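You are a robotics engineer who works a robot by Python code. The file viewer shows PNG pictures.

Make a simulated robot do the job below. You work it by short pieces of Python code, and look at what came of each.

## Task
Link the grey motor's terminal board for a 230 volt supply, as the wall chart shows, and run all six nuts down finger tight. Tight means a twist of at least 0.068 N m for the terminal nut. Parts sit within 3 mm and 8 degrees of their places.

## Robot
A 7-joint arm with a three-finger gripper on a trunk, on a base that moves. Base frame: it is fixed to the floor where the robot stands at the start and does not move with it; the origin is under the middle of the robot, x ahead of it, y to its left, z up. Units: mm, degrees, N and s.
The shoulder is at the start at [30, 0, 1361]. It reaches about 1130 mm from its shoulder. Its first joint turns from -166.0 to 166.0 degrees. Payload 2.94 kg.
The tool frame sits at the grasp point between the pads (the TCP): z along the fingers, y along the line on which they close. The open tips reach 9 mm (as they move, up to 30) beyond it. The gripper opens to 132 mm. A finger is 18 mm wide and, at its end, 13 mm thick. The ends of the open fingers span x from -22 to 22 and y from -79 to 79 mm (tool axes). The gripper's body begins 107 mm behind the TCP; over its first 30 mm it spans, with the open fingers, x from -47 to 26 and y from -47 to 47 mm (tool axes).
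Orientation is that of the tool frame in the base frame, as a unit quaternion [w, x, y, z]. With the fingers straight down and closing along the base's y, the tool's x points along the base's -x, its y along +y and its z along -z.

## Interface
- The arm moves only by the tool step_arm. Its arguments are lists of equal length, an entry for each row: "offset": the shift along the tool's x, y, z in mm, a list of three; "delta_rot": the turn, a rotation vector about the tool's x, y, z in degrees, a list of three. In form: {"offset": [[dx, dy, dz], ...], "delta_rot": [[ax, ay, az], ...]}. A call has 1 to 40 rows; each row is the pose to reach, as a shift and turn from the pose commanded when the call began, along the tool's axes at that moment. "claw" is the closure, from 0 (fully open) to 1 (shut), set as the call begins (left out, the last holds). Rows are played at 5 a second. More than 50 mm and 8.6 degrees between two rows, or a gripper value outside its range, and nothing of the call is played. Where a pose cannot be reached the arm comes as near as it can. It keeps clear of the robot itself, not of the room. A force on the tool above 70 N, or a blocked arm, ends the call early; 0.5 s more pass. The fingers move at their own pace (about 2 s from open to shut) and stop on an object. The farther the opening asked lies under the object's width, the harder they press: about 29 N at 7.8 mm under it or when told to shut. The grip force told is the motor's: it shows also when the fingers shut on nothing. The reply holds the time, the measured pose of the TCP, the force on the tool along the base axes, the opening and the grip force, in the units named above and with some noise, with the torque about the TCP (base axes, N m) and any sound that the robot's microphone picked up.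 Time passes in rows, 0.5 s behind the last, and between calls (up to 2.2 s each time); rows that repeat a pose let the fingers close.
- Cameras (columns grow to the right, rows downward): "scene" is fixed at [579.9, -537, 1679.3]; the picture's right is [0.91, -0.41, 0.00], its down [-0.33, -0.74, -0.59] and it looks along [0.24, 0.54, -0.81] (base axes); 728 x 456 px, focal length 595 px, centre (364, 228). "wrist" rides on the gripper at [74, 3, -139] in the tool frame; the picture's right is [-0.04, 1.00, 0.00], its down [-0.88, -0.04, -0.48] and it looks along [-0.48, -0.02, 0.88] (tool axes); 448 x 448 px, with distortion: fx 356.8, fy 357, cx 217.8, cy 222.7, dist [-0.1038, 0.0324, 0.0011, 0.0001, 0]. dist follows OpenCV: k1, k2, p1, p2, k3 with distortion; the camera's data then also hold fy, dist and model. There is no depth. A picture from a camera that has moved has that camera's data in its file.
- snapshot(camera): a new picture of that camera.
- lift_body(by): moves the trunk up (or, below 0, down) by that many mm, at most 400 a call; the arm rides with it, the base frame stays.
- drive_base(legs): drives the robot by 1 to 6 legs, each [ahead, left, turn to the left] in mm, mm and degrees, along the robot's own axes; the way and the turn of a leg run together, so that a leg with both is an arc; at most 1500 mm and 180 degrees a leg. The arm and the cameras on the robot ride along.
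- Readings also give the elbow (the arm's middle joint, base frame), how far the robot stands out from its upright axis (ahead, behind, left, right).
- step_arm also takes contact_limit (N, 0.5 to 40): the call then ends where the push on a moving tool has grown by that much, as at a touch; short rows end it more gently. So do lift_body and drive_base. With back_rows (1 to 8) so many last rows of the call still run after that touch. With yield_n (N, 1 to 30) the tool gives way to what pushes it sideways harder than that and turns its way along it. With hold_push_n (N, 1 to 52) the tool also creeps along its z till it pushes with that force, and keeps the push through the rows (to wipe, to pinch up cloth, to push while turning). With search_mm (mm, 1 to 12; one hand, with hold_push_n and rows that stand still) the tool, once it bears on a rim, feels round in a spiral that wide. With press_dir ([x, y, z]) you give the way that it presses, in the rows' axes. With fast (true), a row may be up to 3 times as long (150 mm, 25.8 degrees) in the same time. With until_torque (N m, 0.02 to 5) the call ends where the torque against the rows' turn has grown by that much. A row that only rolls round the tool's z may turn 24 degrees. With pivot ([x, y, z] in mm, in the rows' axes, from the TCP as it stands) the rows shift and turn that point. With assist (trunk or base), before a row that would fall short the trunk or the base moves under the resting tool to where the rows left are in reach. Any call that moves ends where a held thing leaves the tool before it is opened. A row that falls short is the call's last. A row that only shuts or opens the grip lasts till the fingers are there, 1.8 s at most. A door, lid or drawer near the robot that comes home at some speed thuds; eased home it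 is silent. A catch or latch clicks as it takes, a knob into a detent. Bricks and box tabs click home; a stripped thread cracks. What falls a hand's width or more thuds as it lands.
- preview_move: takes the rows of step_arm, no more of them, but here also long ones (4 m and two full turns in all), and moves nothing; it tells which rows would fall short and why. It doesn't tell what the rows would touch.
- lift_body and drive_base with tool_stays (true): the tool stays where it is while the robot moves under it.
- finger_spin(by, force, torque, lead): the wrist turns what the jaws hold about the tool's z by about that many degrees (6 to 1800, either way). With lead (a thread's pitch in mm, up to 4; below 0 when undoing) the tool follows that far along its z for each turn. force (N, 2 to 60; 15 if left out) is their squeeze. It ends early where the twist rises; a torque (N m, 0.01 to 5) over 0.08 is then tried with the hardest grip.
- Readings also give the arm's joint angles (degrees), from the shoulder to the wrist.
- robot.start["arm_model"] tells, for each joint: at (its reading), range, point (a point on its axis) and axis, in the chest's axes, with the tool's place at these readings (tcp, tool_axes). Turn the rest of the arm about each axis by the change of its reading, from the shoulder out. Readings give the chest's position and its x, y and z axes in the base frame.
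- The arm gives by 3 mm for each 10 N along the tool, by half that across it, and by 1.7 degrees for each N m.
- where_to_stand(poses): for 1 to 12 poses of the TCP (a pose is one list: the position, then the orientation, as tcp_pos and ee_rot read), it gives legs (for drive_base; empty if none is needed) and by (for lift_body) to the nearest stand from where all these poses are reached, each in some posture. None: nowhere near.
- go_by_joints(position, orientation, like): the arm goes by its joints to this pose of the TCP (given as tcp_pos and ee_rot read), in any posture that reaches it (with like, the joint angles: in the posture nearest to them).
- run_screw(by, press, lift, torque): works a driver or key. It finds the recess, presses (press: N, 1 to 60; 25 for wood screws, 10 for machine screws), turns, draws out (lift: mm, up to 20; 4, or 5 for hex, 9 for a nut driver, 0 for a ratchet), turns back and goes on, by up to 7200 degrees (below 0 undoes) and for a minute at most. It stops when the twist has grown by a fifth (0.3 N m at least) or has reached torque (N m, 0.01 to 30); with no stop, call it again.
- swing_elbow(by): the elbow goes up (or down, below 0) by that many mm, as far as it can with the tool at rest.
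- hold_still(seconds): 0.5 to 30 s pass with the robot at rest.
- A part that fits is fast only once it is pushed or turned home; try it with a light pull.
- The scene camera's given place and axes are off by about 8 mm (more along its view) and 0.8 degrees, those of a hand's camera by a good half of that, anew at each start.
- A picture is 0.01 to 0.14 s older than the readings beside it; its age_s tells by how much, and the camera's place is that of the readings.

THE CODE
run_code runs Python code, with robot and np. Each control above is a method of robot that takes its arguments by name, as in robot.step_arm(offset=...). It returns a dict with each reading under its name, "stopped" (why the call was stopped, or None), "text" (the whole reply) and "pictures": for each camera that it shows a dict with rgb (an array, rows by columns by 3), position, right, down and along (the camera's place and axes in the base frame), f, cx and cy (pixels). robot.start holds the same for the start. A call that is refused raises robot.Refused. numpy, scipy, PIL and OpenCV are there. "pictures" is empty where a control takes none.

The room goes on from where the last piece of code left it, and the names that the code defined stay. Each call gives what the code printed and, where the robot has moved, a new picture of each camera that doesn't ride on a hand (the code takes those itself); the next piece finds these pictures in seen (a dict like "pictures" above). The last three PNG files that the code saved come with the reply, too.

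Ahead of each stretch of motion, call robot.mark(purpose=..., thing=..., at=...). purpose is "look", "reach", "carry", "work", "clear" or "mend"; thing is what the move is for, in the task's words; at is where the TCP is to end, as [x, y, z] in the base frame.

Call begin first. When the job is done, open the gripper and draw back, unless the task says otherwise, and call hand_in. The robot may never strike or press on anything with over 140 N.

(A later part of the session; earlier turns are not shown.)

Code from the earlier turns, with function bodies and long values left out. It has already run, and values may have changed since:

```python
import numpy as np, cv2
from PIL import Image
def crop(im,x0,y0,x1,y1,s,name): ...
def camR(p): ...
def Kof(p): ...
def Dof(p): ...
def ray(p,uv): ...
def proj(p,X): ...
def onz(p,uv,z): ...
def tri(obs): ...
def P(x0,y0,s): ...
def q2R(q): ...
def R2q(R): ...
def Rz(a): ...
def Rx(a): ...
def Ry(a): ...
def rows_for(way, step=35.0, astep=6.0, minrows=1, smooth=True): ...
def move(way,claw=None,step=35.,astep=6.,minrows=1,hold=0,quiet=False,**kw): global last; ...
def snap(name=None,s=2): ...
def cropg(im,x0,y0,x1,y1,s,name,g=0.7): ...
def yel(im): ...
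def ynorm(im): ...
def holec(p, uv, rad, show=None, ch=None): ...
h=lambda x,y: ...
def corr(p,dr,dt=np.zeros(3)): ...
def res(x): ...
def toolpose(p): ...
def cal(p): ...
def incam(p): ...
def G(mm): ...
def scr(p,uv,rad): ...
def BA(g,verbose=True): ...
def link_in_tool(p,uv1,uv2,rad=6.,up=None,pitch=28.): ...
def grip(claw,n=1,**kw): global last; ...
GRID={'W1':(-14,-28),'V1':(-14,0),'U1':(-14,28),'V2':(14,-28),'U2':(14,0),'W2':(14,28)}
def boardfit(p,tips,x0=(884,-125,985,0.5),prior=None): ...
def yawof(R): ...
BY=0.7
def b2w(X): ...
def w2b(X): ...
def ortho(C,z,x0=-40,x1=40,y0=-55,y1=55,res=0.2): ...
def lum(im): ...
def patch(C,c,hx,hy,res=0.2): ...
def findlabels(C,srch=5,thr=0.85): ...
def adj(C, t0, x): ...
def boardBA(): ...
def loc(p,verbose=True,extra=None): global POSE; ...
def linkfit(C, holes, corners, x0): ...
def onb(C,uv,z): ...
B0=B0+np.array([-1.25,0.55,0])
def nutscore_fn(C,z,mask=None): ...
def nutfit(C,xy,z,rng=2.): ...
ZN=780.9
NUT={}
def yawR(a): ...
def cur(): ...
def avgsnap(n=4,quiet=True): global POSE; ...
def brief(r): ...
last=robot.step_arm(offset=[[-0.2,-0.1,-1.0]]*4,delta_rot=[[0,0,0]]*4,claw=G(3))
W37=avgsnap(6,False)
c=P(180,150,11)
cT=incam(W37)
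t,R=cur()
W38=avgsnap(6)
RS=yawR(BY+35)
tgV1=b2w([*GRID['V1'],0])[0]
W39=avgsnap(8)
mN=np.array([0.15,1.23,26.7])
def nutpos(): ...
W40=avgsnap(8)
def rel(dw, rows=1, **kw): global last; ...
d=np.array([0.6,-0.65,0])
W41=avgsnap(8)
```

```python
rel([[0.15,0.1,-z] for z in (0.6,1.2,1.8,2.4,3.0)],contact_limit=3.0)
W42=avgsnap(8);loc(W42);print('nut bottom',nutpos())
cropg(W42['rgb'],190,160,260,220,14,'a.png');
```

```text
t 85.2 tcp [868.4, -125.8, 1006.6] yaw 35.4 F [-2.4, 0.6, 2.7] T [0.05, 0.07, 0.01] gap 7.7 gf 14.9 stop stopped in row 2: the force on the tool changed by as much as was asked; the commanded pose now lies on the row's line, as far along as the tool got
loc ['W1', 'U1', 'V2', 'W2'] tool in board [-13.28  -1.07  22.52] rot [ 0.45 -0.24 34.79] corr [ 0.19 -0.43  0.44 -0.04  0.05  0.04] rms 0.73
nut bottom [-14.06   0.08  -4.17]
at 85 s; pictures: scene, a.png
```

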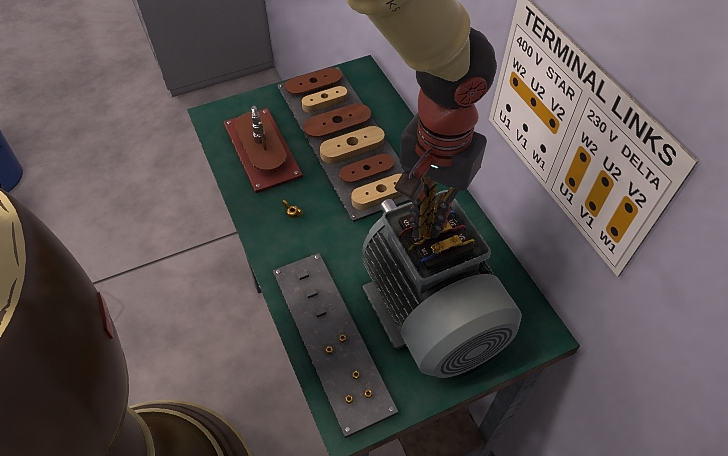

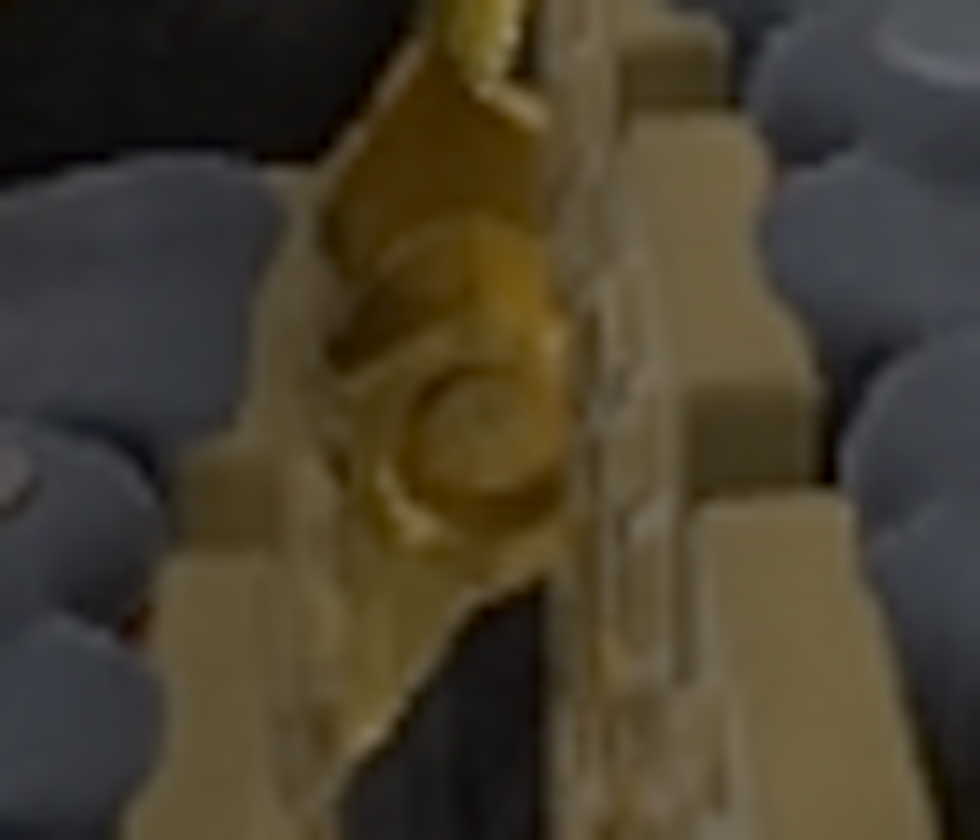

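```python
robot.mark(purpose='work',thing='run the nut down on stud V1',at=[868.4,-125.8,1002])
PIV=[0.15,1.23,22.0]
def turn(angs,dz=None,claw=None,shift=(0,0,0),quiet=False,**kw):
    global last
    dz=[0]*len(angs) if dz is None else dz
    off=[[float(shift[0]),float(shift[1]),float(shift[2]+z)] for z in dz]
    if claw is not None: kw['claw']=claw
    last=robot.step_arm(offset=off,delta_rot=[[0,0,float(a)] for a in angs],pivot=PIV,**kw)
    if not quiet: brief(last)
    return last
try:
    turn([15,30,45,59],dz=[0.04,0.08,0.12,0.16],contact_limit=8,until_torque=0.15)
except robot.Refused as e: print('refused',e)
W43=avgsnap(8);loc(W43);print('nut bottom',nutpos())
cropg(W43['rgb'],130,110,310,250,6,'a.png');
```

```text
t 86.5 tcp [867.7, -126.5, 1006.2] yaw -23.5 F [-2.0, 1.0, -0.8] T [0.02, 0.1, 0.03] gap 7.7 gf 14.2 stop None
loc ['W1', 'V1', 'U1', 'V2'] tool in board [-14.38  -1.33  22.44] rot [  0.35   0.13 -24.13] corr [ 0.15 -0.33  1.43 -0.03 -0.09  0.04] rms 0.59
nut bottom [-14.03   0.03  -4.26]
at 86 s; pictures: scene, a.png
```

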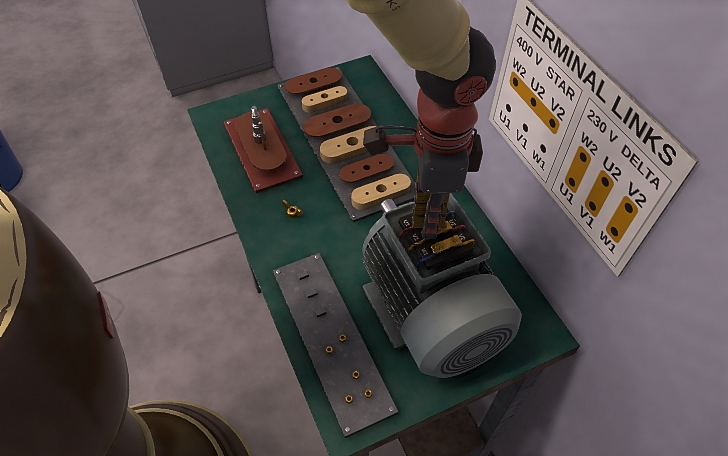

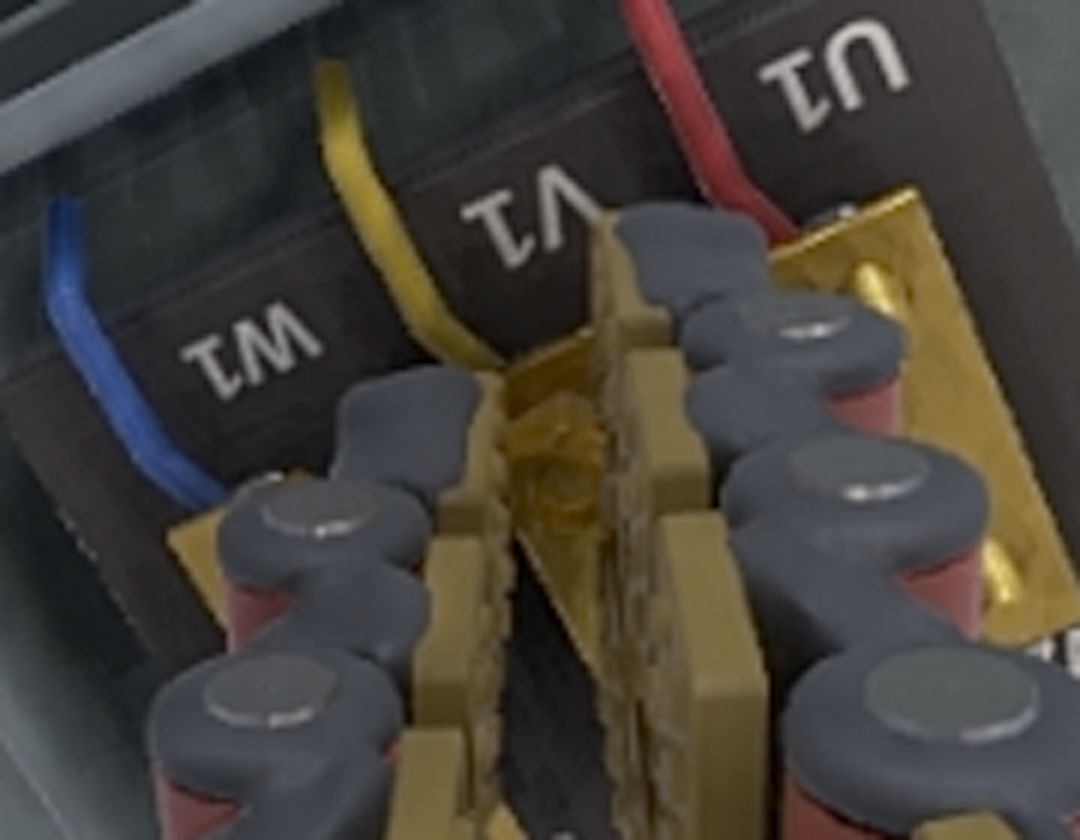

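```python
turn([0,-20,-40,-59],claw=G(12.5),contact_limit=6)
W44=avgsnap(8);loc(W44);print('nut bottom',nutpos())
turn([0,20,40,60],dz=[0,0.06,0.11,0.167],claw=G(3.5),contact_limit=8,until_torque=0.15)
W45=avgsnap(8);loc(W45);print('nut bottom',nutpos())
Image.fromarray(np.hstack([cropg(p['rgb'],200,165,250,215,8,None,0.55) for p in (W43,W44,W45)])).save('b.png')
```

```text
t 88.0 tcp [869.5, -128.4, 1007.3] yaw 35.6 F [0.4, -1.0, 0.6] T [0.01, -0.03, 0.01] gap 12.4 gf 0.0 stop None
loc ['W1', 'W2'] tool in board [-12.42  -1.67  21.94] rot [ 0.48 -0.21 34.91] corr [ 0.15  1.38 -0.19  0.    0.01  0.04] rms 0.38
nut bottom [-13.22  -0.51  -4.76]
t 89.9 tcp [868.2, -125.6, 1005.2] yaw -24.8 F [0.0, 1.4, 0.5] T [-0.02, 0.04, 0.03] gap 7.3 gf 21.5 stop None
loc ['W1', 'V1', 'U1', 'V2', 'W2'] tool in board [-14.57  -1.37  21.42] rot [  0.52  -0.14 -25.4 ] corr [-0.28 -0.66  0.6  -0.04 -0.05  0.09] rms 0.35
nut bottom [-14.05   0.02  -5.27]
at 90 s; pictures: scene, b.png
```

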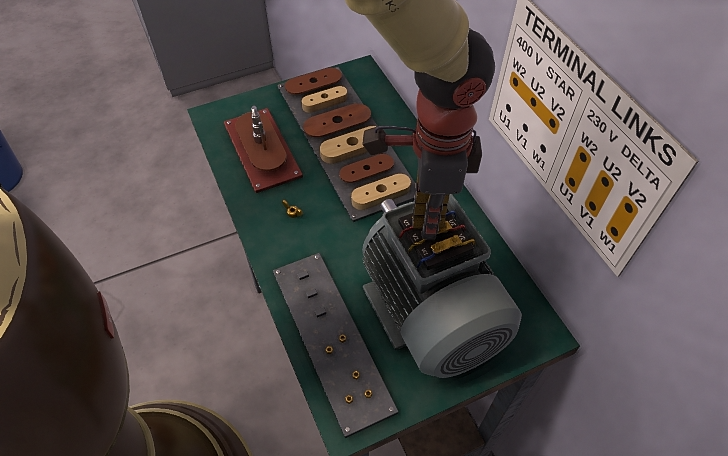

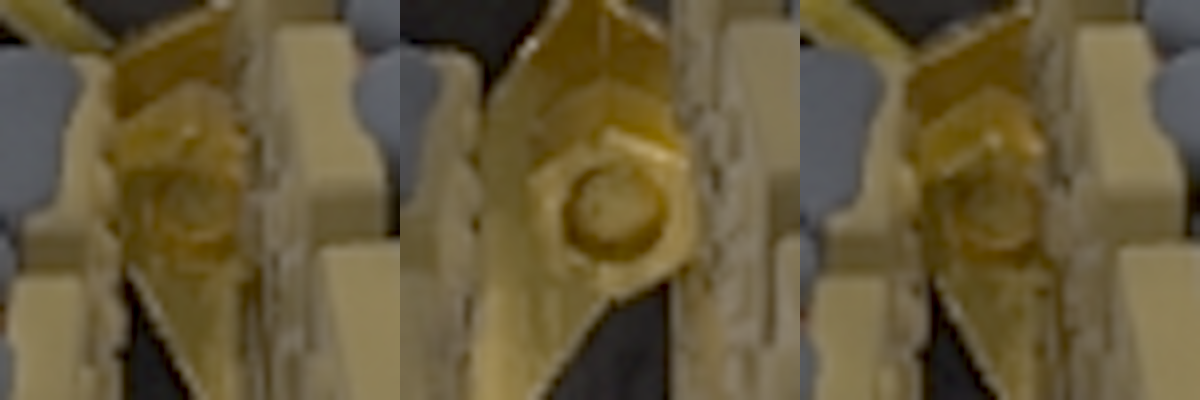

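```python
def nut_on_stud(p,stud,zs=np.arange(-3.5,4.1,0.25)):
    # height of the nut's top and its angle, with the nut on the stud's axis
    C=p['C']; xy=b2w([*GRID[stud],0])[0][:2]; best=[]
    for z in zs:
        sc=nutscore_fn(C,B0[2]+z)
        best.append(min((sc([xy[0],xy[1],a]),a,z) for a in range(-30,30,6)))
    return min(best)
HIST=[]
def cycle(stud,A,nrow=3,tq=0.12,shift=(0,0,0),gopen=12.5,gshut=3.5,lead=1.0,back=None):
    back=A if back is None else back
    nb=int(np.ceil(back/21.)); nf=int(np.ceil(A/21.))
    turn([0]+list(-back*np.arange(1,nb+1)/nb),claw=G(gopen),shift=(0,0,0),quiet=True,contact_limit=6) if not np.any(shift) else \
        turnshift(back,nb,gopen,shift)
    r1=last; p=avgsnap(3); ok=loc(p,verbose=False); e=nutpos()-[*GRID[stud],0] if ok else None
    if r1['stopped']: print('return stopped');brief(r1);return None,p
    an=A*np.arange(1,nf+1)/nf
    turn([0]+list(an),dz=[0]+list(an/360*lead),claw=G(gshut),quiet=True,contact_limit=9,until_torque=tq)
    r2=last
    print('t %.0f open F'%r2['time_s'],r1['wrist_force'],'pos',e,'| yaw %.1f'%yawof(q2R(r2['ee_rot'])),'F',r2['wrist_force'],'Tz',r2['wrist_torque'][2],'gap',r2['finger_gap'],r2['grasp_force'],r2['stopped'] or '',[l for l in r2['text'].split('\n') if 'sound' in l or 'heard' in l])
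    HIST.append(p)
    return r2,p
def turnshift(back,nb,gopen,shift):
    global last
    t,R=cur(); s=[float(v) for v in R.T@np.array(shift,float)]
    an=[0]+list(-back*np.arange(1,nb+1)/nb)
    last=robot.step_arm(offset=[[0,0,0]]+[s]*nb,delta_rot=[[0,0,float(a)] for a in an],pivot=PIV,claw=G(gopen),contact_limit=6)
def montage(ps,name,cols=5,s=5,box=(200,165,250,215)):
    ims=[cropg(p['rgb'],*box,s,None,0.55) for p in ps]
    while len(ims)%cols: ims.append(np.zeros_like(ims[0]))
    Image.fromarray(np.vstack([np.hstack(ims[i:i+cols]) for i in range(0,len(ims),cols)])).save(name)
for i in range(10):
    r_,p=cycle('V1',60,shift=(-0.45,0.3,0) if i==0 else (0,0,0))
    if r_ is None or r_['stopped']: break
montage(HIST,'a.png')
```

```text
t 94 open F [-0.1, 0.4, 0.7] pos [-0.13 -0.66 -5.06] | yaw -24.7 F [1.7, 0.7, -0.7] Tz -0.02 gap 7.4 21.9  []
t 97 open F [0.6, -0.1, 0.4] pos [-0.56 -0.29 -4.15] | yaw -24.5 F [2.2, 0.4, -0.3] Tz -0.02 gap 7.5 18.6  []
t 101 open F [0.6, 0.3, -0.4] pos [ 0.42 -0.65 -5.84] | yaw -24.5 F [0.0, 0.8, -3.0] Tz 0.01 gap 7.2 21.9  []
t 104 open F [0.2, 0.3, 0.2] pos [-0.01 -0.38 -3.49] | yaw -24.6 F [-2.9, 1.0, 0.7] Tz 0.03 gap 6.9 22.4  []
t 109 open F [0.5, -0.3, 0.3] pos [ 0.05 -0.48 -5.91] | yaw -24.8 F [0.1, 2.4, -0.5] Tz -0.01 gap 7.2 21.9  []
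t 112 open F [0.9, 0.2, -0.1] pos [-0.33  0.16 -5.7 ] | yaw -24.2 F [-0.1, 4.6, -0.3] Tz 0.01 gap 7.3 21.7  []
t 116 open F [0.8, 0.2, -1.0] pos [-1.13 -0.41 -6.27] | yaw -24.2 F [2.3, 0.5, -2.9] Tz 0.01 gap 7.5 20.4  []
t 120 open F [-0.2, 0.2, 0.3] pos [-0.14 -0.65 -5.32] | yaw -24.6 F [1.0, 2.4, -0.4] Tz 0.0 gap 7.1 22.4  []
t 124 open F [0.4, 0.3, 0.5] pos [ 0.28 -1.13 -6.57] | yaw -24.8 F [1.6, 1.7, 0.3] Tz 0.0 gap 7.0 21.5  []
t 127 open F [0.1, 0.1, 0.4] pos [-1.18 -0.87 -5.91] | yaw -24.3 F [-1.1, 3.2, 2.2] Tz 0.0 gap 10.2 19.5  []
at 127 s; pictures: scene, a.png
```

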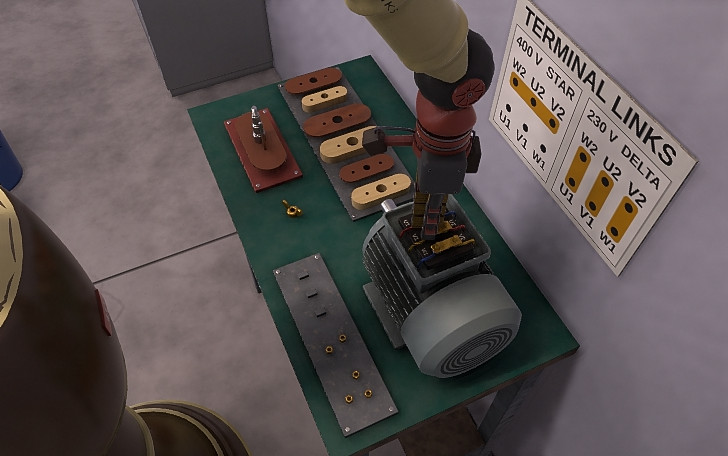

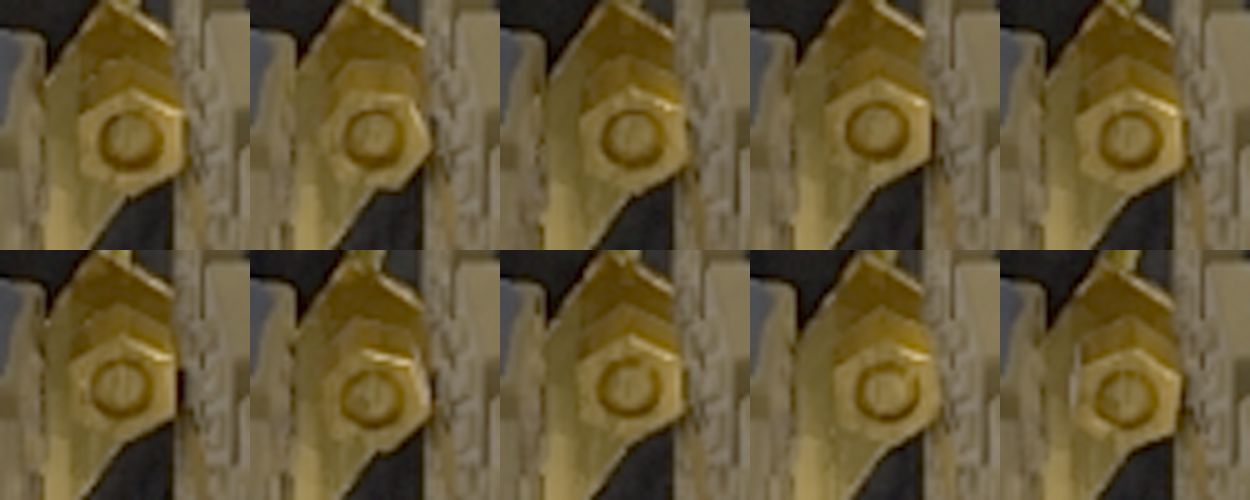

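```python
p=avgsnap(8);loc(p);print(nutpos())
cropg(p['rgb'],170,140,290,240,9,'a.png',0.55);
for q in HIST: print(nut_on_stud(q,'V1'),list(findlabels(q['C'])))
```

```text
loc ['W1', 'V1', 'U1', 'V2'] tool in board [-15.25  -0.03  20.39] rot [  0.49   0.05 -24.93] corr [-0.14 -0.3   1.19 -0.02 -0.06  0.14] rms 0.51
[-14.84   1.38  -6.3 ]
(np.float64(-0.6307782083298682), -24, np.float64(1.25)) ['W1', 'W2']
(np.float64(-0.560705494541636), 0, np.float64(1.0)) ['W1', 'W2']
(np.float64(-0.6033570101689776), -18, np.float64(0.75)) ['W1', 'W2']
(np.float64(-0.5888446091591024), -24, np.float64(1.0)) ['W1', 'W2']
(np.float64(-0.6228021686375311), -18, np.float64(0.75)) ['W1', 'W2']
(np.float64(-0.5656357071194169), -24, np.float64(0.25)) ['W1', 'W2']
(np.float64(-0.5746280617861751), -12, np.float64(0.25)) ['W1', 'W2']
(np.float64(-0.5987343748473138), -24, np.float64(0.25)) ['W1', 'W2']
(np.float64(-0.5001167418089097), -12, np.float64(0.0)) ['W1', 'W2']
(np.float64(-0.6296242100126427), -30, np.float64(0.0)) ['W1', 'W2']
at 127 s; pictures: a.png
```

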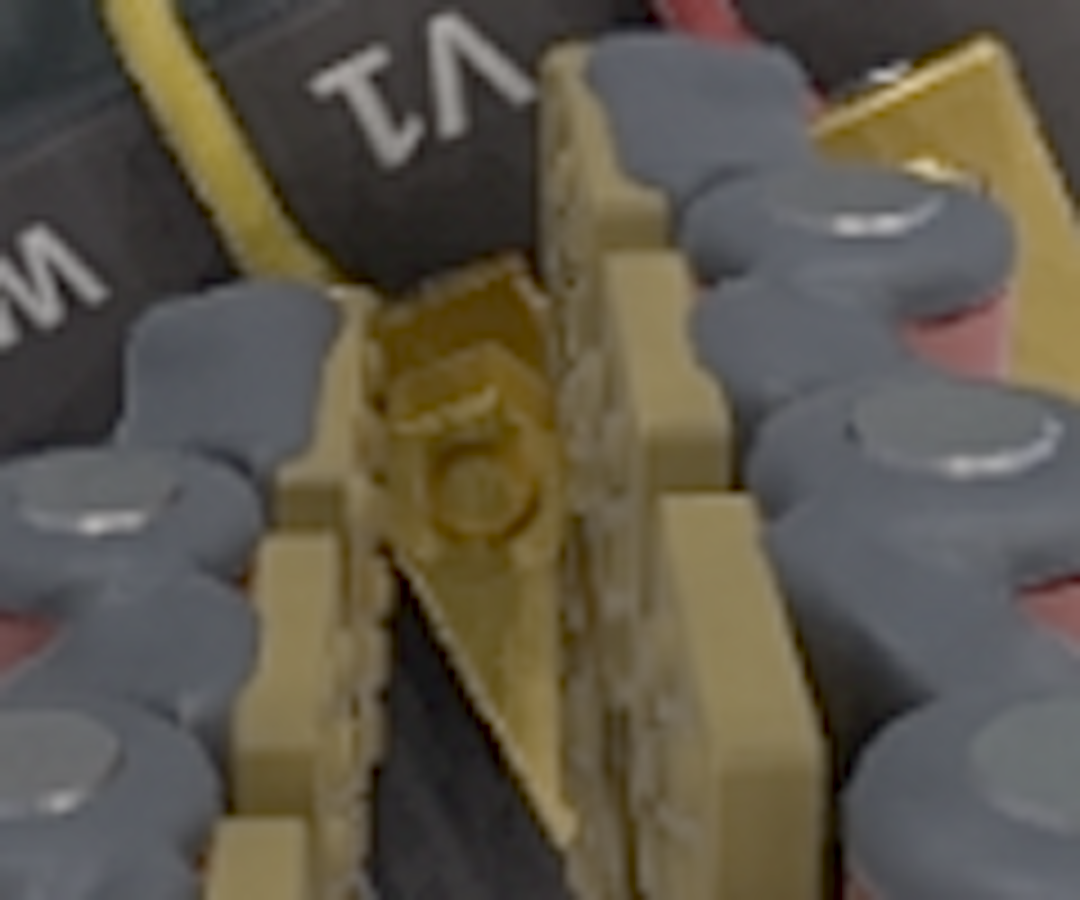

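```python
PEND=np.zeros(3)
def stepw(shifts,angs,dz,**kw):
    global last
    t,R=cur()
    off=[[float(v) for v in (R.T@np.array(s,float)+[0,0,z])] for s,z in zip(shifts,dz)]
    last=robot.step_arm(offset=off,delta_rot=[[0,0,float(a)] for a in angs],pivot=PIV,**kw);return last
def back_open(stud,A,gopen=13.,extra=(0,0,0)):
    global PEND
    nb=int(np.ceil(abs(A)/21.)); s=-0.6*PEND+np.array(extra,float); PEND=np.zeros(3)
    r1=stepw([np.zeros(3)]+[s]*nb,[0]+list(-A*np.arange(1,nb+1)/nb),[0]*(nb+1),claw=G(gopen),contact_limit=6)
    p=avgsnap(3); ok=loc(p,verbose=False); e=nutpos()-[*GRID[stud],0] if ok else None
    p['e']=e; HIST.append(p)
    return r1,p,e
def fwd(stud,A,e,tq=0.12,gshut=3.5,lead=1.0,dz0=0.,per=21.):
    global PEND
    s=np.zeros(3) if e is None else np.clip(-0.8*(Rz(BY)@np.array([e[0],e[1],0])),-1.3,1.3); PEND=s.copy()
    nf=int(np.ceil(A/per)); an=A*np.arange(1,nf+1)/nf
    return stepw([s]*(3+nf),[0]*3+list(an),[dz0]*3+list(dz0+an/360*lead),claw=G(gshut),contact_limit=10,until_torque=tq)
def run(stud,y0,A,n,tq=0.12,gopen=13.,stop_top=None):
    # y0: hand yaw (board) at which a stroke starts
    for i in range(n):
        ynow=yawof(cur()[1])-BY; b=y0-ynow
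        if abs(b-A)<1.2: b=A
        r1,p,e=back_open(stud,b,gopen)
        if r1['stopped']: print('return stopped');brief(r1);return 'ret'
        sc,a,top=nut_on_stud(p,stud) if e is not None else (0,0,0)
        r2=fwd(stud,A,e,tq)
        print('t %.0f'%r2['time_s'],'e',e,'top',top,a,'(%.2f)'%sc,'| yaw %.1f'%(yawof(q2R(r2['ee_rot']))-BY),'F',r2['wrist_force'],'Tz',r2['wrist_torque'][2],'gap',r2['finger_gap'],r2['grasp_force'],(r2['stopped'] or '')[:70],[l for l in r2['text'].split('\n') if 'sound' in l or 'heard' in l] or '')
        if r2['stopped']: return 'fwd'
        if stop_top is not None and top<=stop_top: return 'top'
HIST=[]
print(run('V1',35.2,60,10))
montage(HIST,'a.png')
```

```text
t 131 e [-1.17 -0.38 -7.11] top -0.5 -30 (-0.62) | yaw -25.3 F [-1.4, 1.9, 0.1] Tz 0.0 gap 7.3 22.1  
t 134 e [ 0.59 -1.26 -6.44] top -0.5 -30 (-0.49) | yaw -25.3 F [-0.1, -2.2, 0.0] Tz 0.01 gap 7.1 20.9  
t 138 e [-0.37 -0.2  -6.36] top -0.75 -24 (-0.58) | yaw -25.4 F [-2.4, 1.5, -0.7] Tz 0.04 gap 7.5 21.0  
t 142 e [ 0.27 -0.61 -7.46] top -1.0 -24 (-0.53) | yaw -25.3 F [0.5, 0.8, 0.2] Tz 0.02 gap 7.0 21.8  
t 146 e [-0.84 -0.3  -6.95] top -1.0 -24 (-0.61) | yaw -25.4 F [-1.2, 0.9, -0.1] Tz -0.01 gap 7.2 21.4  
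t 150 e [-0.13 -0.52 -7.84] top -1.25 -24 (-0.51) | yaw -25.2 F [-1.5, -0.2, 0.6] Tz 0.01 gap 7.1 22.0  
t 154 e [-0.5  -0.3  -7.89] top -1.5 -24 (-0.59) | yaw -25.2 F [-0.7, -2.6, 3.0] Tz 0.01 gap 7.3 20.9  
t 158 e [ 0.46  0.11 -8.14] top -2.0 -24 (-0.53) | yaw -25.4 F [-1.9, 0.9, 0.3] Tz 0.02 gap 7.2 21.9  
t 162 e [-0.4   0.29 -8.87] top -1.75 -24 (-0.57) | yaw -25.3 F [-1.5, 0.4, 0.5] Tz -0.01 gap 7.3 21.0  
t 166 e [-0.05 -0.57 -8.47] top -2.0 -24 (-0.56) | yaw -25.4 F [0.7, -0.2, -0.8] Tz 0.0 gap 7.4 21.2  
None
at 165 s; pictures: scene, a.png
```

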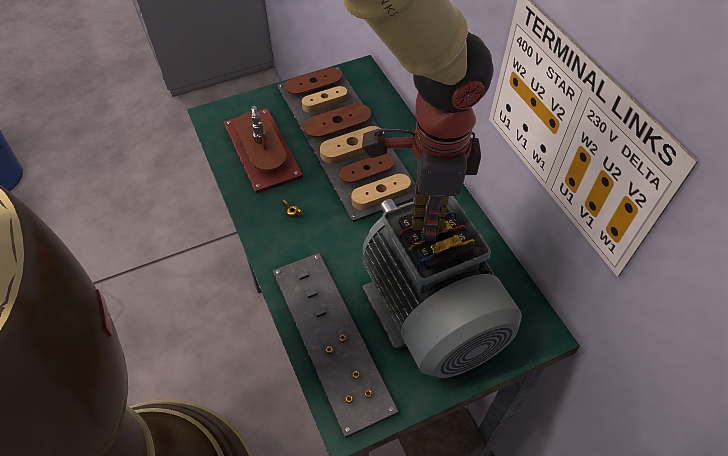

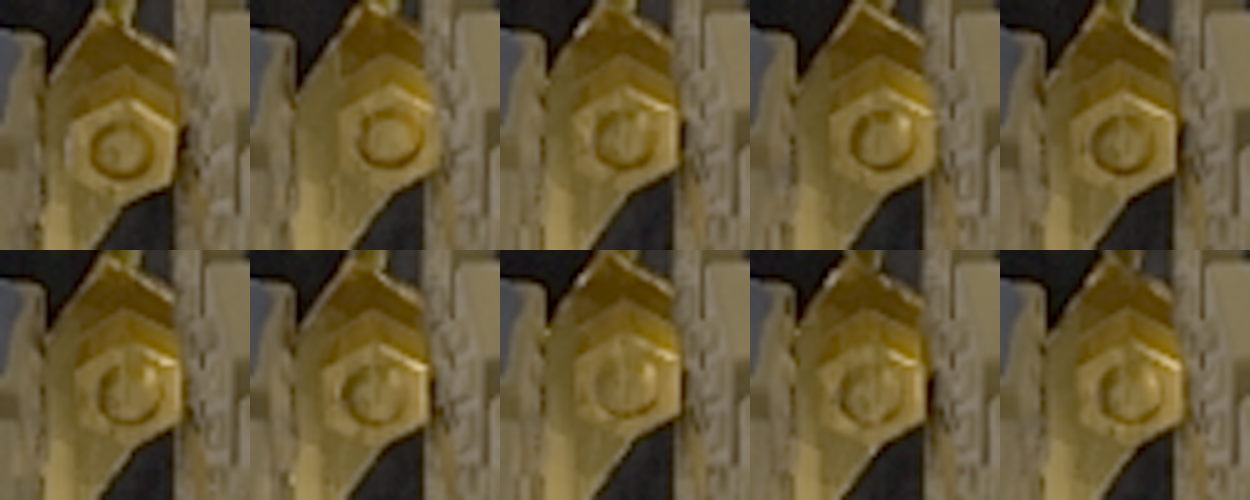

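```python
HIST=[]
print(run('V1',35.2,60,10))
montage(HIST,'a.png')
```

```text
t 169 e [ 0.01 -0.18 -9.29] top -2.25 -24 (-0.52) | yaw -25.2 F [-1.8, 1.0, -0.1] Tz -0.01 gap 7.2 21.9  
t 173 e [ 0.91  0.7  -8.8 ] top -2.75 -24 (-0.51) | yaw -25.3 F [1.6, 2.4, 1.9] Tz 0.04 gap 7.0 22.2  
t 177 e [-0.39 -0.14 -8.75] top -3.0 -24 (-0.54) | yaw -24.9 F [0.1, -0.9, -0.1] Tz 0.01 gap 7.4 20.7  
t 180 e [ 0.49  0.09 -8.52] top -3.25 -24 (-0.55) | yaw 19.5 F [1.0, -1.1, -0.1] Tz -0.03 gap 7.1 21.1 stopped in row 6: the torque grew by the amount asked; the commanded p 
fwd
at 181 s; pictures: scene, a.png
```

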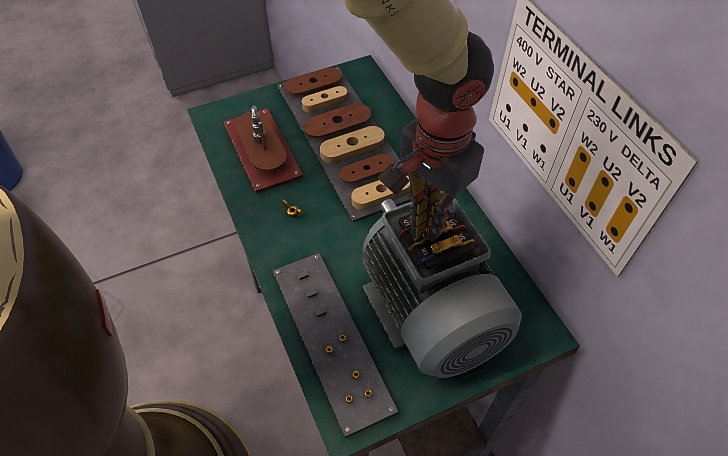

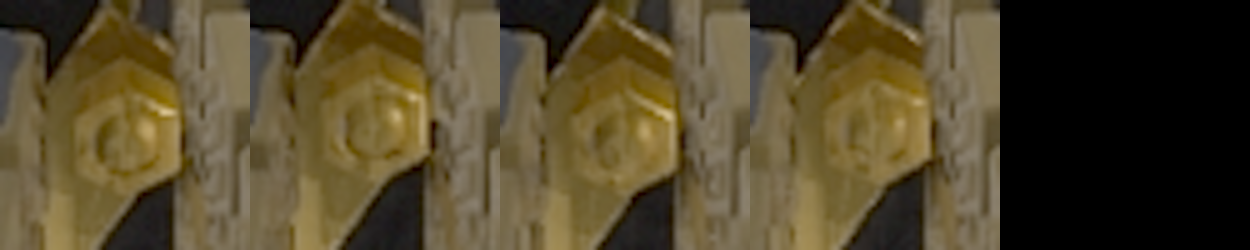

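```python
print(last['text'])
turn([2,4,6,8,10,12,14,14,14],until_torque=0.16)
print(last['text'])
```

```text
time_s: 180.5
tcp_pos: [869.0, -126.9, 1002.8]
ee_rot: [0.003, -0.175, 0.984, 0.0]
wrist_force: [1.0, -1.1, -0.1]
wrist_torque: [-0.05, -0.05, -0.03]
finger_gap: 7.1
grasp_force: 21.1
joint angles: [4.5, 33.7, 35.4, 77.1, 0.4, 33.0, -25.2]
elbow: [594.5, -107.1, 1592.9]
joints allow a turn about the tool's z of: [190.0, -140.0]
trunk travel left (down, up): [-432.0, 108.0]
robot x, y, heading: [221.5, -76.5, -0.3]
stands out: [703.0, 284.0, 275.0, 270.0]
chest position: [227.3, -78.2, 1366.5]
chest axes: [[1.0, -0.0025, -0.006], [0.0025, 1.0, -0.0006], [0.006, 0.0006, 1.0]]
stopped in row 6: the torque grew by the amount asked; the commanded pose is now the measured one
t 184.0 tcp [868.8, -126.9, 1002.8] yaw 6.2 F [-1.8, 1.1, -0.4] T [0.05, 0.07, 0.07] gap 7.3 gf 20.8 stop None
    mean force: [-1.08, 0.93, 0.17]
time_s: 184.0
tcp_pos: [868.8, -126.9, 1002.8]
ee_rot: [0.002, -0.054, 0.999, 0.0]
wrist_force: [-1.8, 1.1, -0.4]
mean force: [-1.08, 0.93, 0.17]
wrist_torque: [0.05, 0.07, 0.07]
finger_gap: 7.3
grasp_force: 20.8
joint angles: [4.4, 33.9, 35.3, 76.9, -0.1, 33.4, -10.7]
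elbow: [598.1, -105.6, 1592.0]
joints allow a turn about the tool's z of: [180.0, -160.0]
trunk travel left (down, up): [-432.0, 108.0]
robot x, y, heading: [221.5, -76.5, -0.3]
stands out: [703.0, 284.0, 275.0, 270.0]
chest position: [226.7, -78.1, 1366.5]
chest axes: [[1.0, -0.0024, -0.0055], [0.0024, 1.0, -0.0007], [0.0055, 0.0007, 1.0]]
at 184 s; pictures: scene
```

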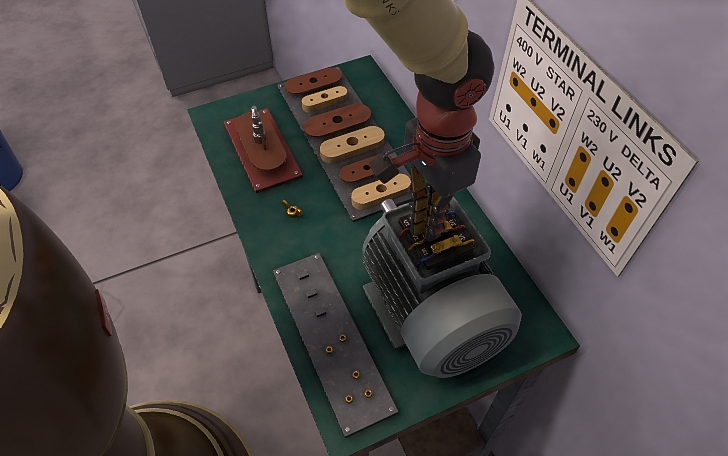

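```python
p0=avgsnap(6)
ps=[p0]
for i in range(3):
    turn([3,6,6],until_torque=0.2)
    ps.append(avgsnap(6))
    if last['wrist_torque'][2]>0.17 or last['stopped']: break
montage(ps,'a.png',cols=4,s=6)
```

```text
t 184.9 tcp [868.6, -127.1, 1002.8] yaw 0.1 F [-2.3, 1.2, -0.6] T [0.04, -0.01, 0.16] gap 7.3 gf 21.1 stop None
t 185.6 tcp [868.5, -127.0, 1002.8] yaw -5.7 F [-1.8, 0.9, -0.2] T [0.03, 0.05, 0.17] gap 7.3 gf 21.5 stop None
t 186.4 tcp [867.8, -126.1, 1001.9] yaw -11.7 F [-2.2, -0.1, 2.7] T [0.03, 0.01, 0.11] gap 8.2 gf 21.4 stop None
at 186 s; pictures: scene, a.png
```

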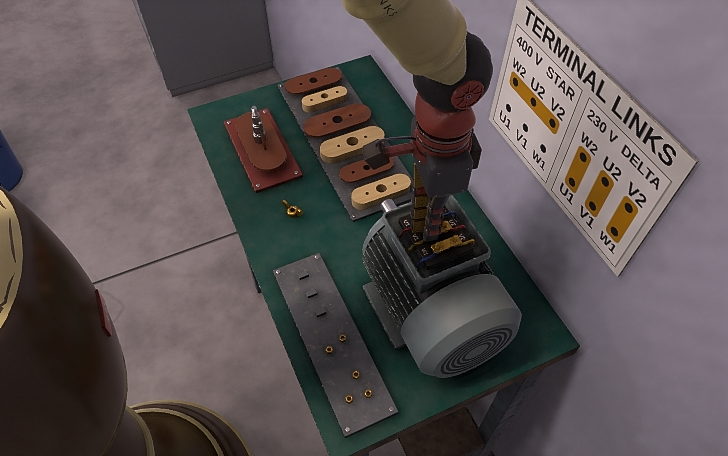

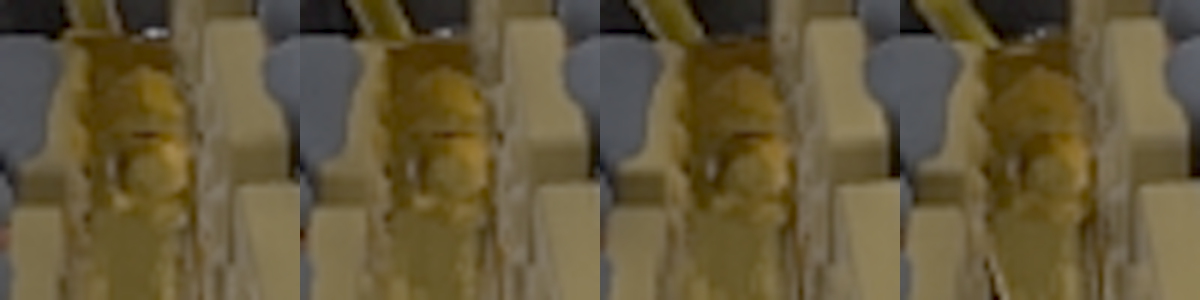

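```python
def leave():
    grip(G(13.5))
def fetch(k,yaw,label):
    # rise from the board, go over nut k, look, touch the tray, close, lift
    global last
    n=NUT[k]; t,R=cur(); y0=yawof(R)
    robot.mark(purpose='clear',thing='tightened nut',at=[t[0]-6,t[1],t[2]+40])
    leave()
    t,R=cur()
    move([(t+[0,0,18],None),(t+[-8,0,42],yawR(y0+0.12*(yaw-y0)))],step=20,quiet=True)
    pb=avgsnap(6);loc(pb)
    robot.mark(purpose='reach',thing=label,at=[n[0],n[1],800])
    Y=lambda f:yawR(y0+f*(yaw-y0))
    move([([795,(t[1]+n[1])/2,1045],Y(0.45)),([n[0]+12,n[1],975],Y(0.8)),([n[0],n[1],885],Y(1)),([n[0],n[1],816],Y(1))],claw=G(18),step=34,astep=6.3)
    p=avgsnap(6)
    x,s=nutfit(cal(p),n[:2],ZN,3);print('nut',x,s)
    return pb,p,x,s
def pick(x,yaw):
    global last
    ya=yaw+((x[2]-yaw+30)%60-30)
    t,R=cur(); d=ya-yawof(R)
    tg=np.array([x[0],x[1],799.0])-yawR(ya)@np.array([0,1.0,0])
    o=R.T@(tg-t); zs=np.r_[o[2]*0.3,o[2]*0.55,o[2]-4.5,o[2]-2.5,o[2]-1,o[2]+0.5,o[2]+2,o[2]+3.5]
    f=[0.6]+[1]*7
    last=robot.step_arm(offset=[[float(o[0]*k),float(o[1]*k),float(z)] for z,k in zip(zs,f)],delta_rot=[[0,0,float(-d*k)] for k in f],contact_limit=2.0);brief(last)
    p=avgsnap(4); xx,s=nutfit(incam(p),(0,1),18.0);print('in tool',xx,s)
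    if not last['stopped'] or s<0.8 or last['tcp_pos'][2]>802: return p,False
    back=0.5+0.3*max(0,last['wrist_force'][2])
    last=robot.step_arm(offset=[[float(xx[0]),float(xx[1]-1.0),-float(back)]]*4,delta_rot=[[0,0,0]]*4,claw=G(3));brief(last)
    p=avgsnap(6)
    return p,6.7<last['finger_gap']<8.3
pb,p,x,s=fetch('n4',-46.5,'second nut')
cropg(pb['rgb'],120,80,320,240,5,'a.png')
cropg(p['rgb'],160,120,290,240,6,'b.png');
```

```text
t 187.1 tcp [869.1, -125.7, 1001.9] yaw -11.7 F [0.3, -0.4, -1.2] T [-0.01, 0.03, 0.0] gap 13.0 gf 0.0 stop None
    mean force: [-0.84, 0.17, 1.6]
loc ['W1', 'V1', 'U1', 'V2'] tool in board [-22.57  -0.52  58.64] rot [ -0.22  -0.29 -16.7 ] corr [ 0.05  0.01 -0.16 -0.01 -0.02  0.03] rms 0.14
t 192.1 tcp [716.7, -207.5, 817.0] yaw -46.7 F [-0.3, -0.2, 0.8] T [0.01, 0.0, 0.02] gap 18.0 gf 0.2 stop None
nut [ 716.37 -208.25   14.11] 0.9326295023489706
at 192 s; pictures: scene, a.png, b.png
```

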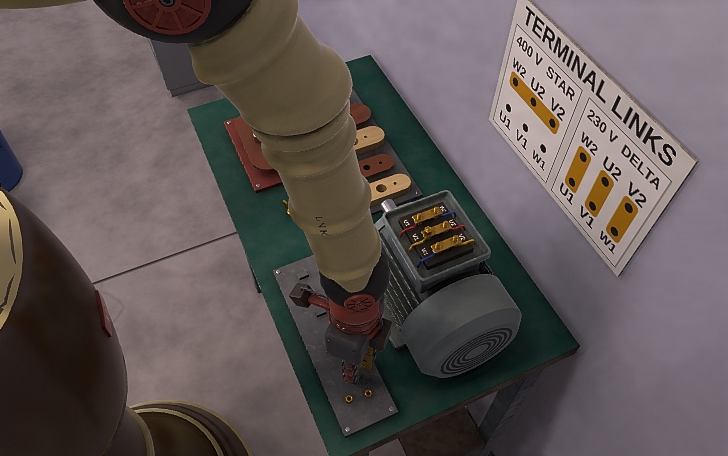

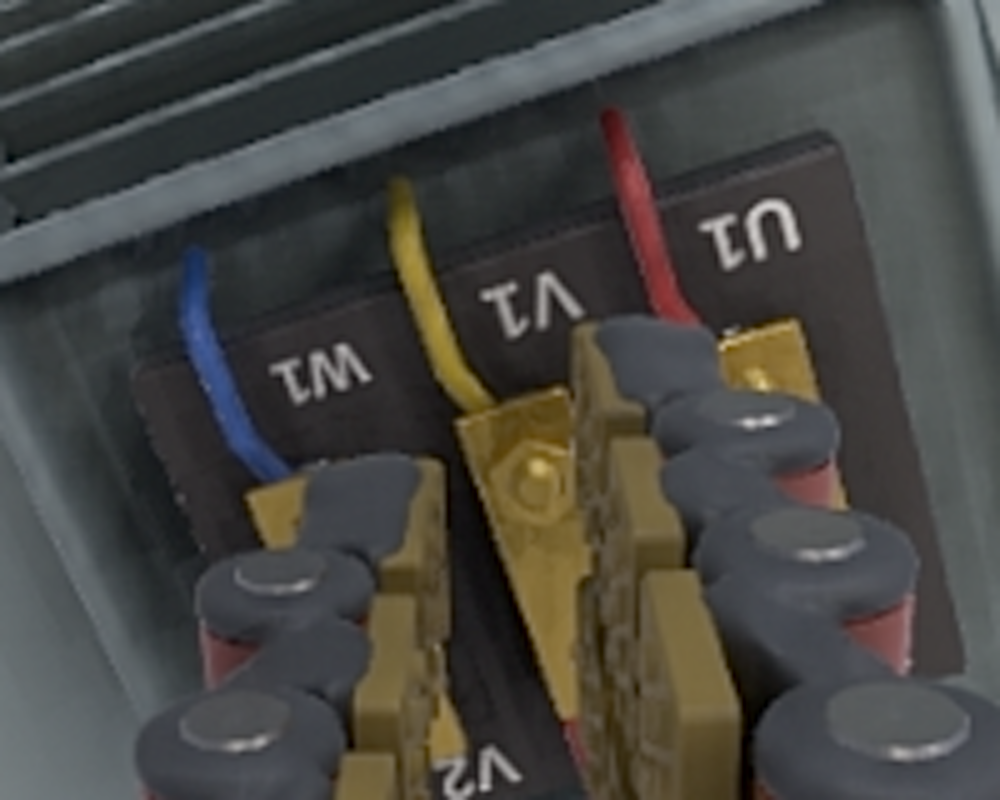

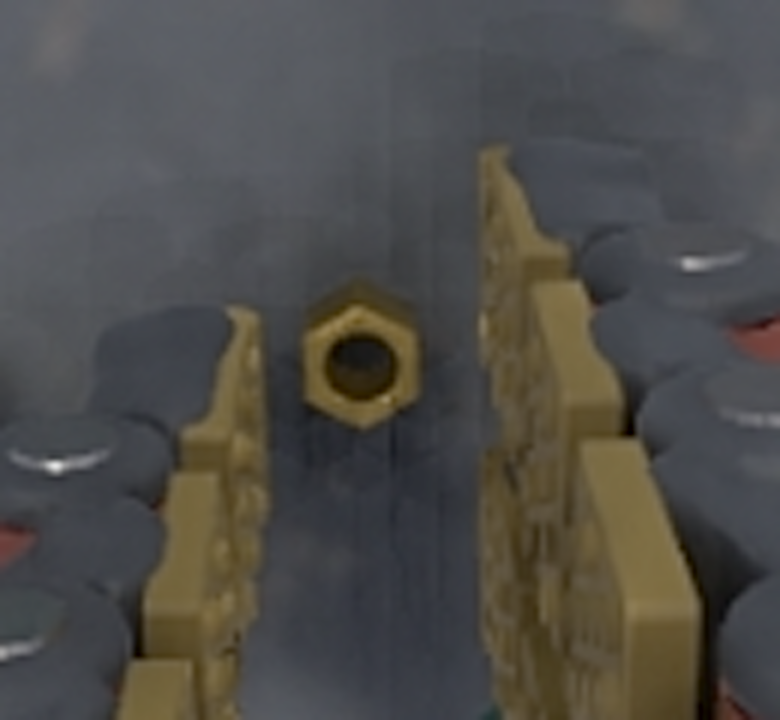

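```python
p,ok=pick(x,-46.5);print(ok)
Image.fromarray(np.hstack([cropg(q['rgb'],200,165,250,215,11,None,0.6) for q in (W37,p)])).save('b.png')
```

```text
t 194.0 tcp [714.5, -209.9, 799.3] yaw -45.9 F [0.2, -0.2, -0.2] T [-0.01, -0.05, -0.03] gap 18.0 gf 0.0 stop stopped in row 7: the force on the tool changed by as much as was asked; the commanded pose now lies on the row's line, as far along as the tool got
in tool [0.14 1.64 0.75] 0.9330532316637122
t 195.5 tcp [716.5, -209.4, 799.1] yaw -45.9 F [-0.3, -0.1, -0.2] T [-0.02, 0.04, 0.01] gap 7.5 gf 14.2 stop None
    mean force: [-0.18, -0.11, -0.35]
True
at 196 s; pictures: scene, b.png
```

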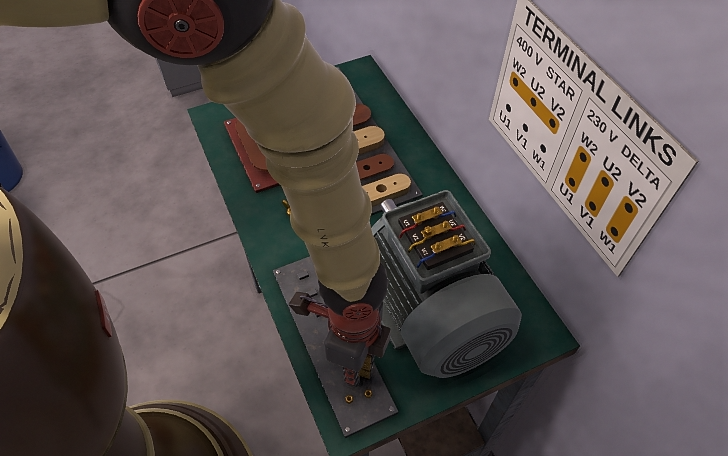

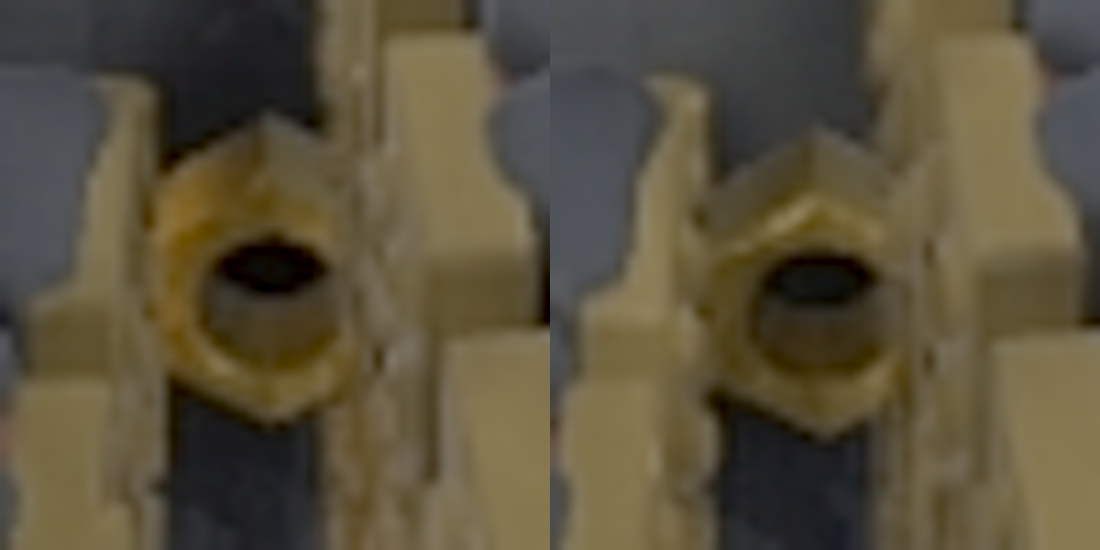

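```python
def carry(stud,y0,zn,label):
    global mN
    mN=np.array([0.15,1.23,zn]); tgs=b2w([*GRID[stud],0])[0]; RS=yawR(BY+y0)
    t,R=cur(); ya=yawof(R); Y=lambda f:yawR(ya+f*(BY+y0-ya))
    tg=tgs-RS@mN
    robot.mark(purpose='carry',thing=label,at=[float(v) for v in tg+[0,0,-4]])
    move([(t+[0,0,25],None),(t+[2,0,80],Y(0.05)),([max(t[0],735),t[1]+0.15*(tg[1]-t[1]),985],Y(0.45)),([815,t[1]+0.7*(tg[1]-t[1]),1042],Y(0.85)),(tg+[-6,0,26],RS),(tg+[0,0,10],RS)],step=34,astep=6.3)
    assert last['finger_gap']>6.5
    p=avgsnap(6);loc(p);print('nut bottom',nutpos());return p
def approach(stud,z=2.0):
    e=nutpos()-[*GRID[stud],z]; d=-(Rz(BY)@e)
    rel([d*[0.7,0.7,0.5],d*[0.9,0.9,1],d*[0.9,0.9,1]],contact_limit=3)
    p=avgsnap(6);loc(p);print('nut bottom',nutpos());return p
def seat(stud):
    e=nutpos()-[*GRID[stud],0]; d=-(Rz(BY)@e)*[0.85,0.85,0]; H=e[2]
    rel([d+[0,0,-0.3]]+[d+[0,0,-z] for z in np.arange(1.2,H+6.3,1.1)],contact_limit=2.5)
    p=avgsnap(6);loc(p);print('nut bottom',nutpos());return p
p1=carry('U2',-65,25.4,'second nut onto stud U2')
p2=approach('U2')
cropg(p2['rgb'],110,60,340,260,5,'a.png');
```

```text
t 199.5 tcp [894.7, -123.9, 1020.7] yaw -64.3 F [0.4, -0.5, 0.0] T [-0.02, 0.01, 0.0] gap 7.5 gf 14.6 stop None
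loc ['W1', 'V1', 'U1', 'W2'] tool in board [12.72  0.72 36.03] rot [  0.1    0.08 -64.98] corr [-0.32  0.08  0.64  0.04 -0.01  0.04] rms 0.33
nut bottom [13.76  1.43 10.63]
t 201.1 tcp [896.4, -126.9, 1013.3] yaw -64.3 F [-0.5, -0.1, 0.1] T [0.04, -0.01, -0.01] gap 7.5 gf 14.4 stop None
loc ['W1', 'V1', 'U1', 'W2'] tool in board [12.6  -0.85 27.99] rot [  0.09   0.14 -64.98] corr [-1.06  0.59  0.12  0.04 -0.02  0.02] rms 0.38
nut bottom [13.63 -0.13  2.59]
at 201 s; pictures: scene, a.png
```

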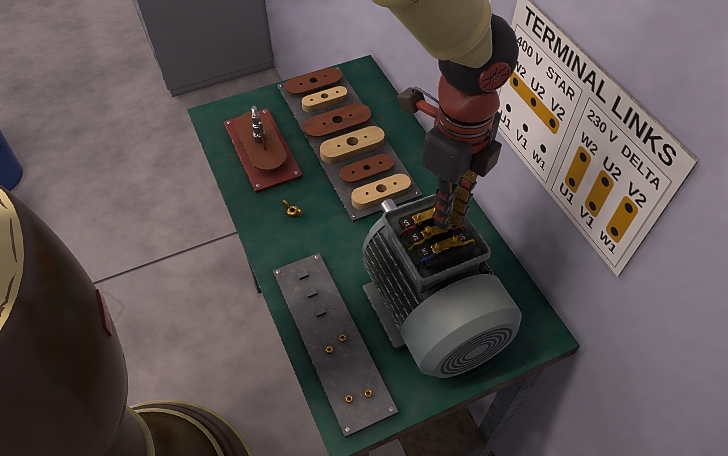

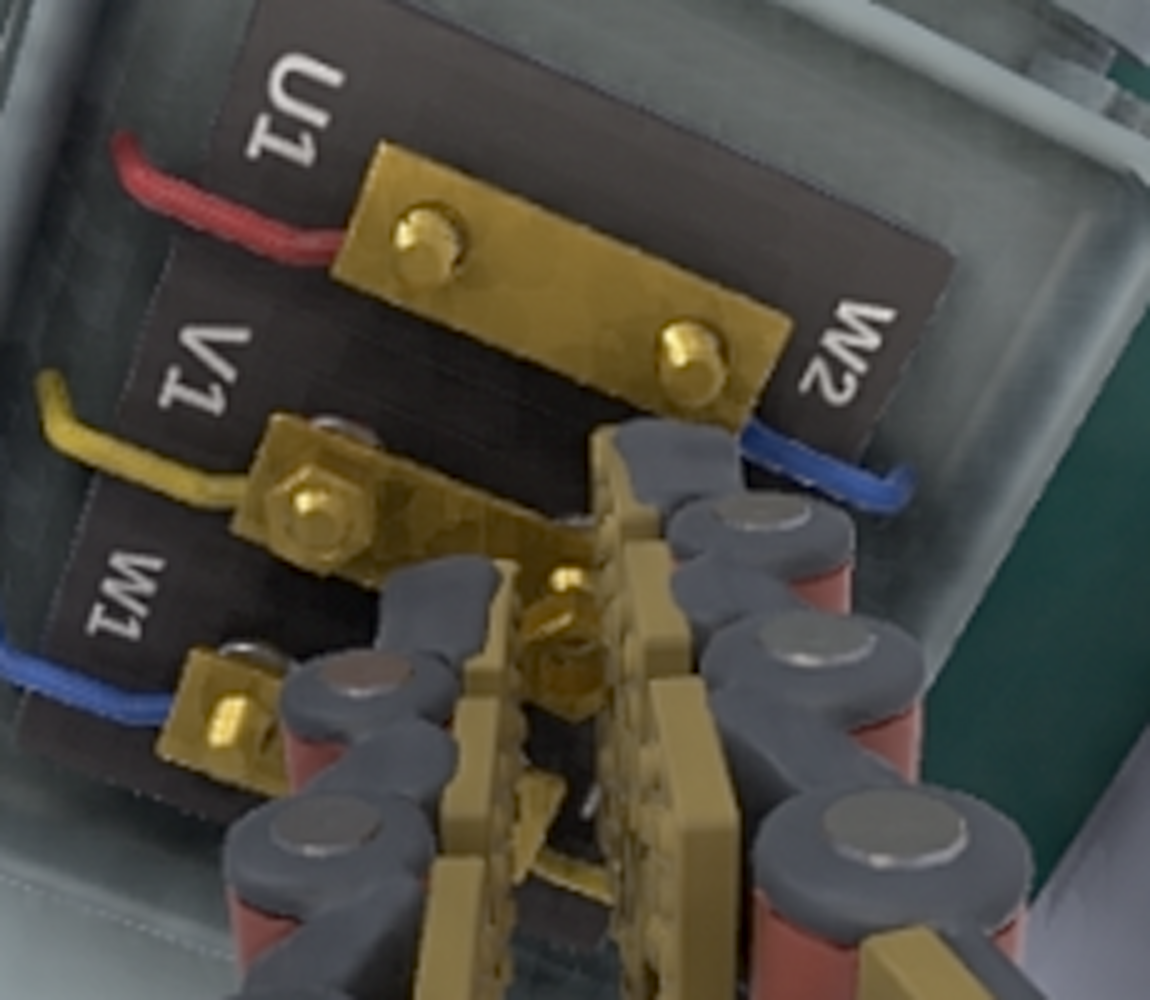

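```python
p3=seat('U2')
cropg(p3['rgb'],150,120,290,240,7,'a.png',0.6);
```

```text
t 203.2 tcp [895.0, -125.5, 1004.6] yaw -64.3 F [0.8, -0.6, -0.1] T [0.01, 0.02, -0.05] gap 7.5 gf 14.8 stop stopped in row 8: the force on the tool changed by as much as was asked; the commanded pose now lies on the row's line, as far along as the tool got
loc ['W1', 'V1', 'U1', 'W2'] tool in board [12.79 -0.63 20.86] rot [  0.07   0.06 -64.96] corr [-0.59  0.54  1.04  0.06 -0.02  0.02] rms 0.49
nut bottom [13.83  0.06 -4.54]
at 203 s; pictures: scene, a.png
```

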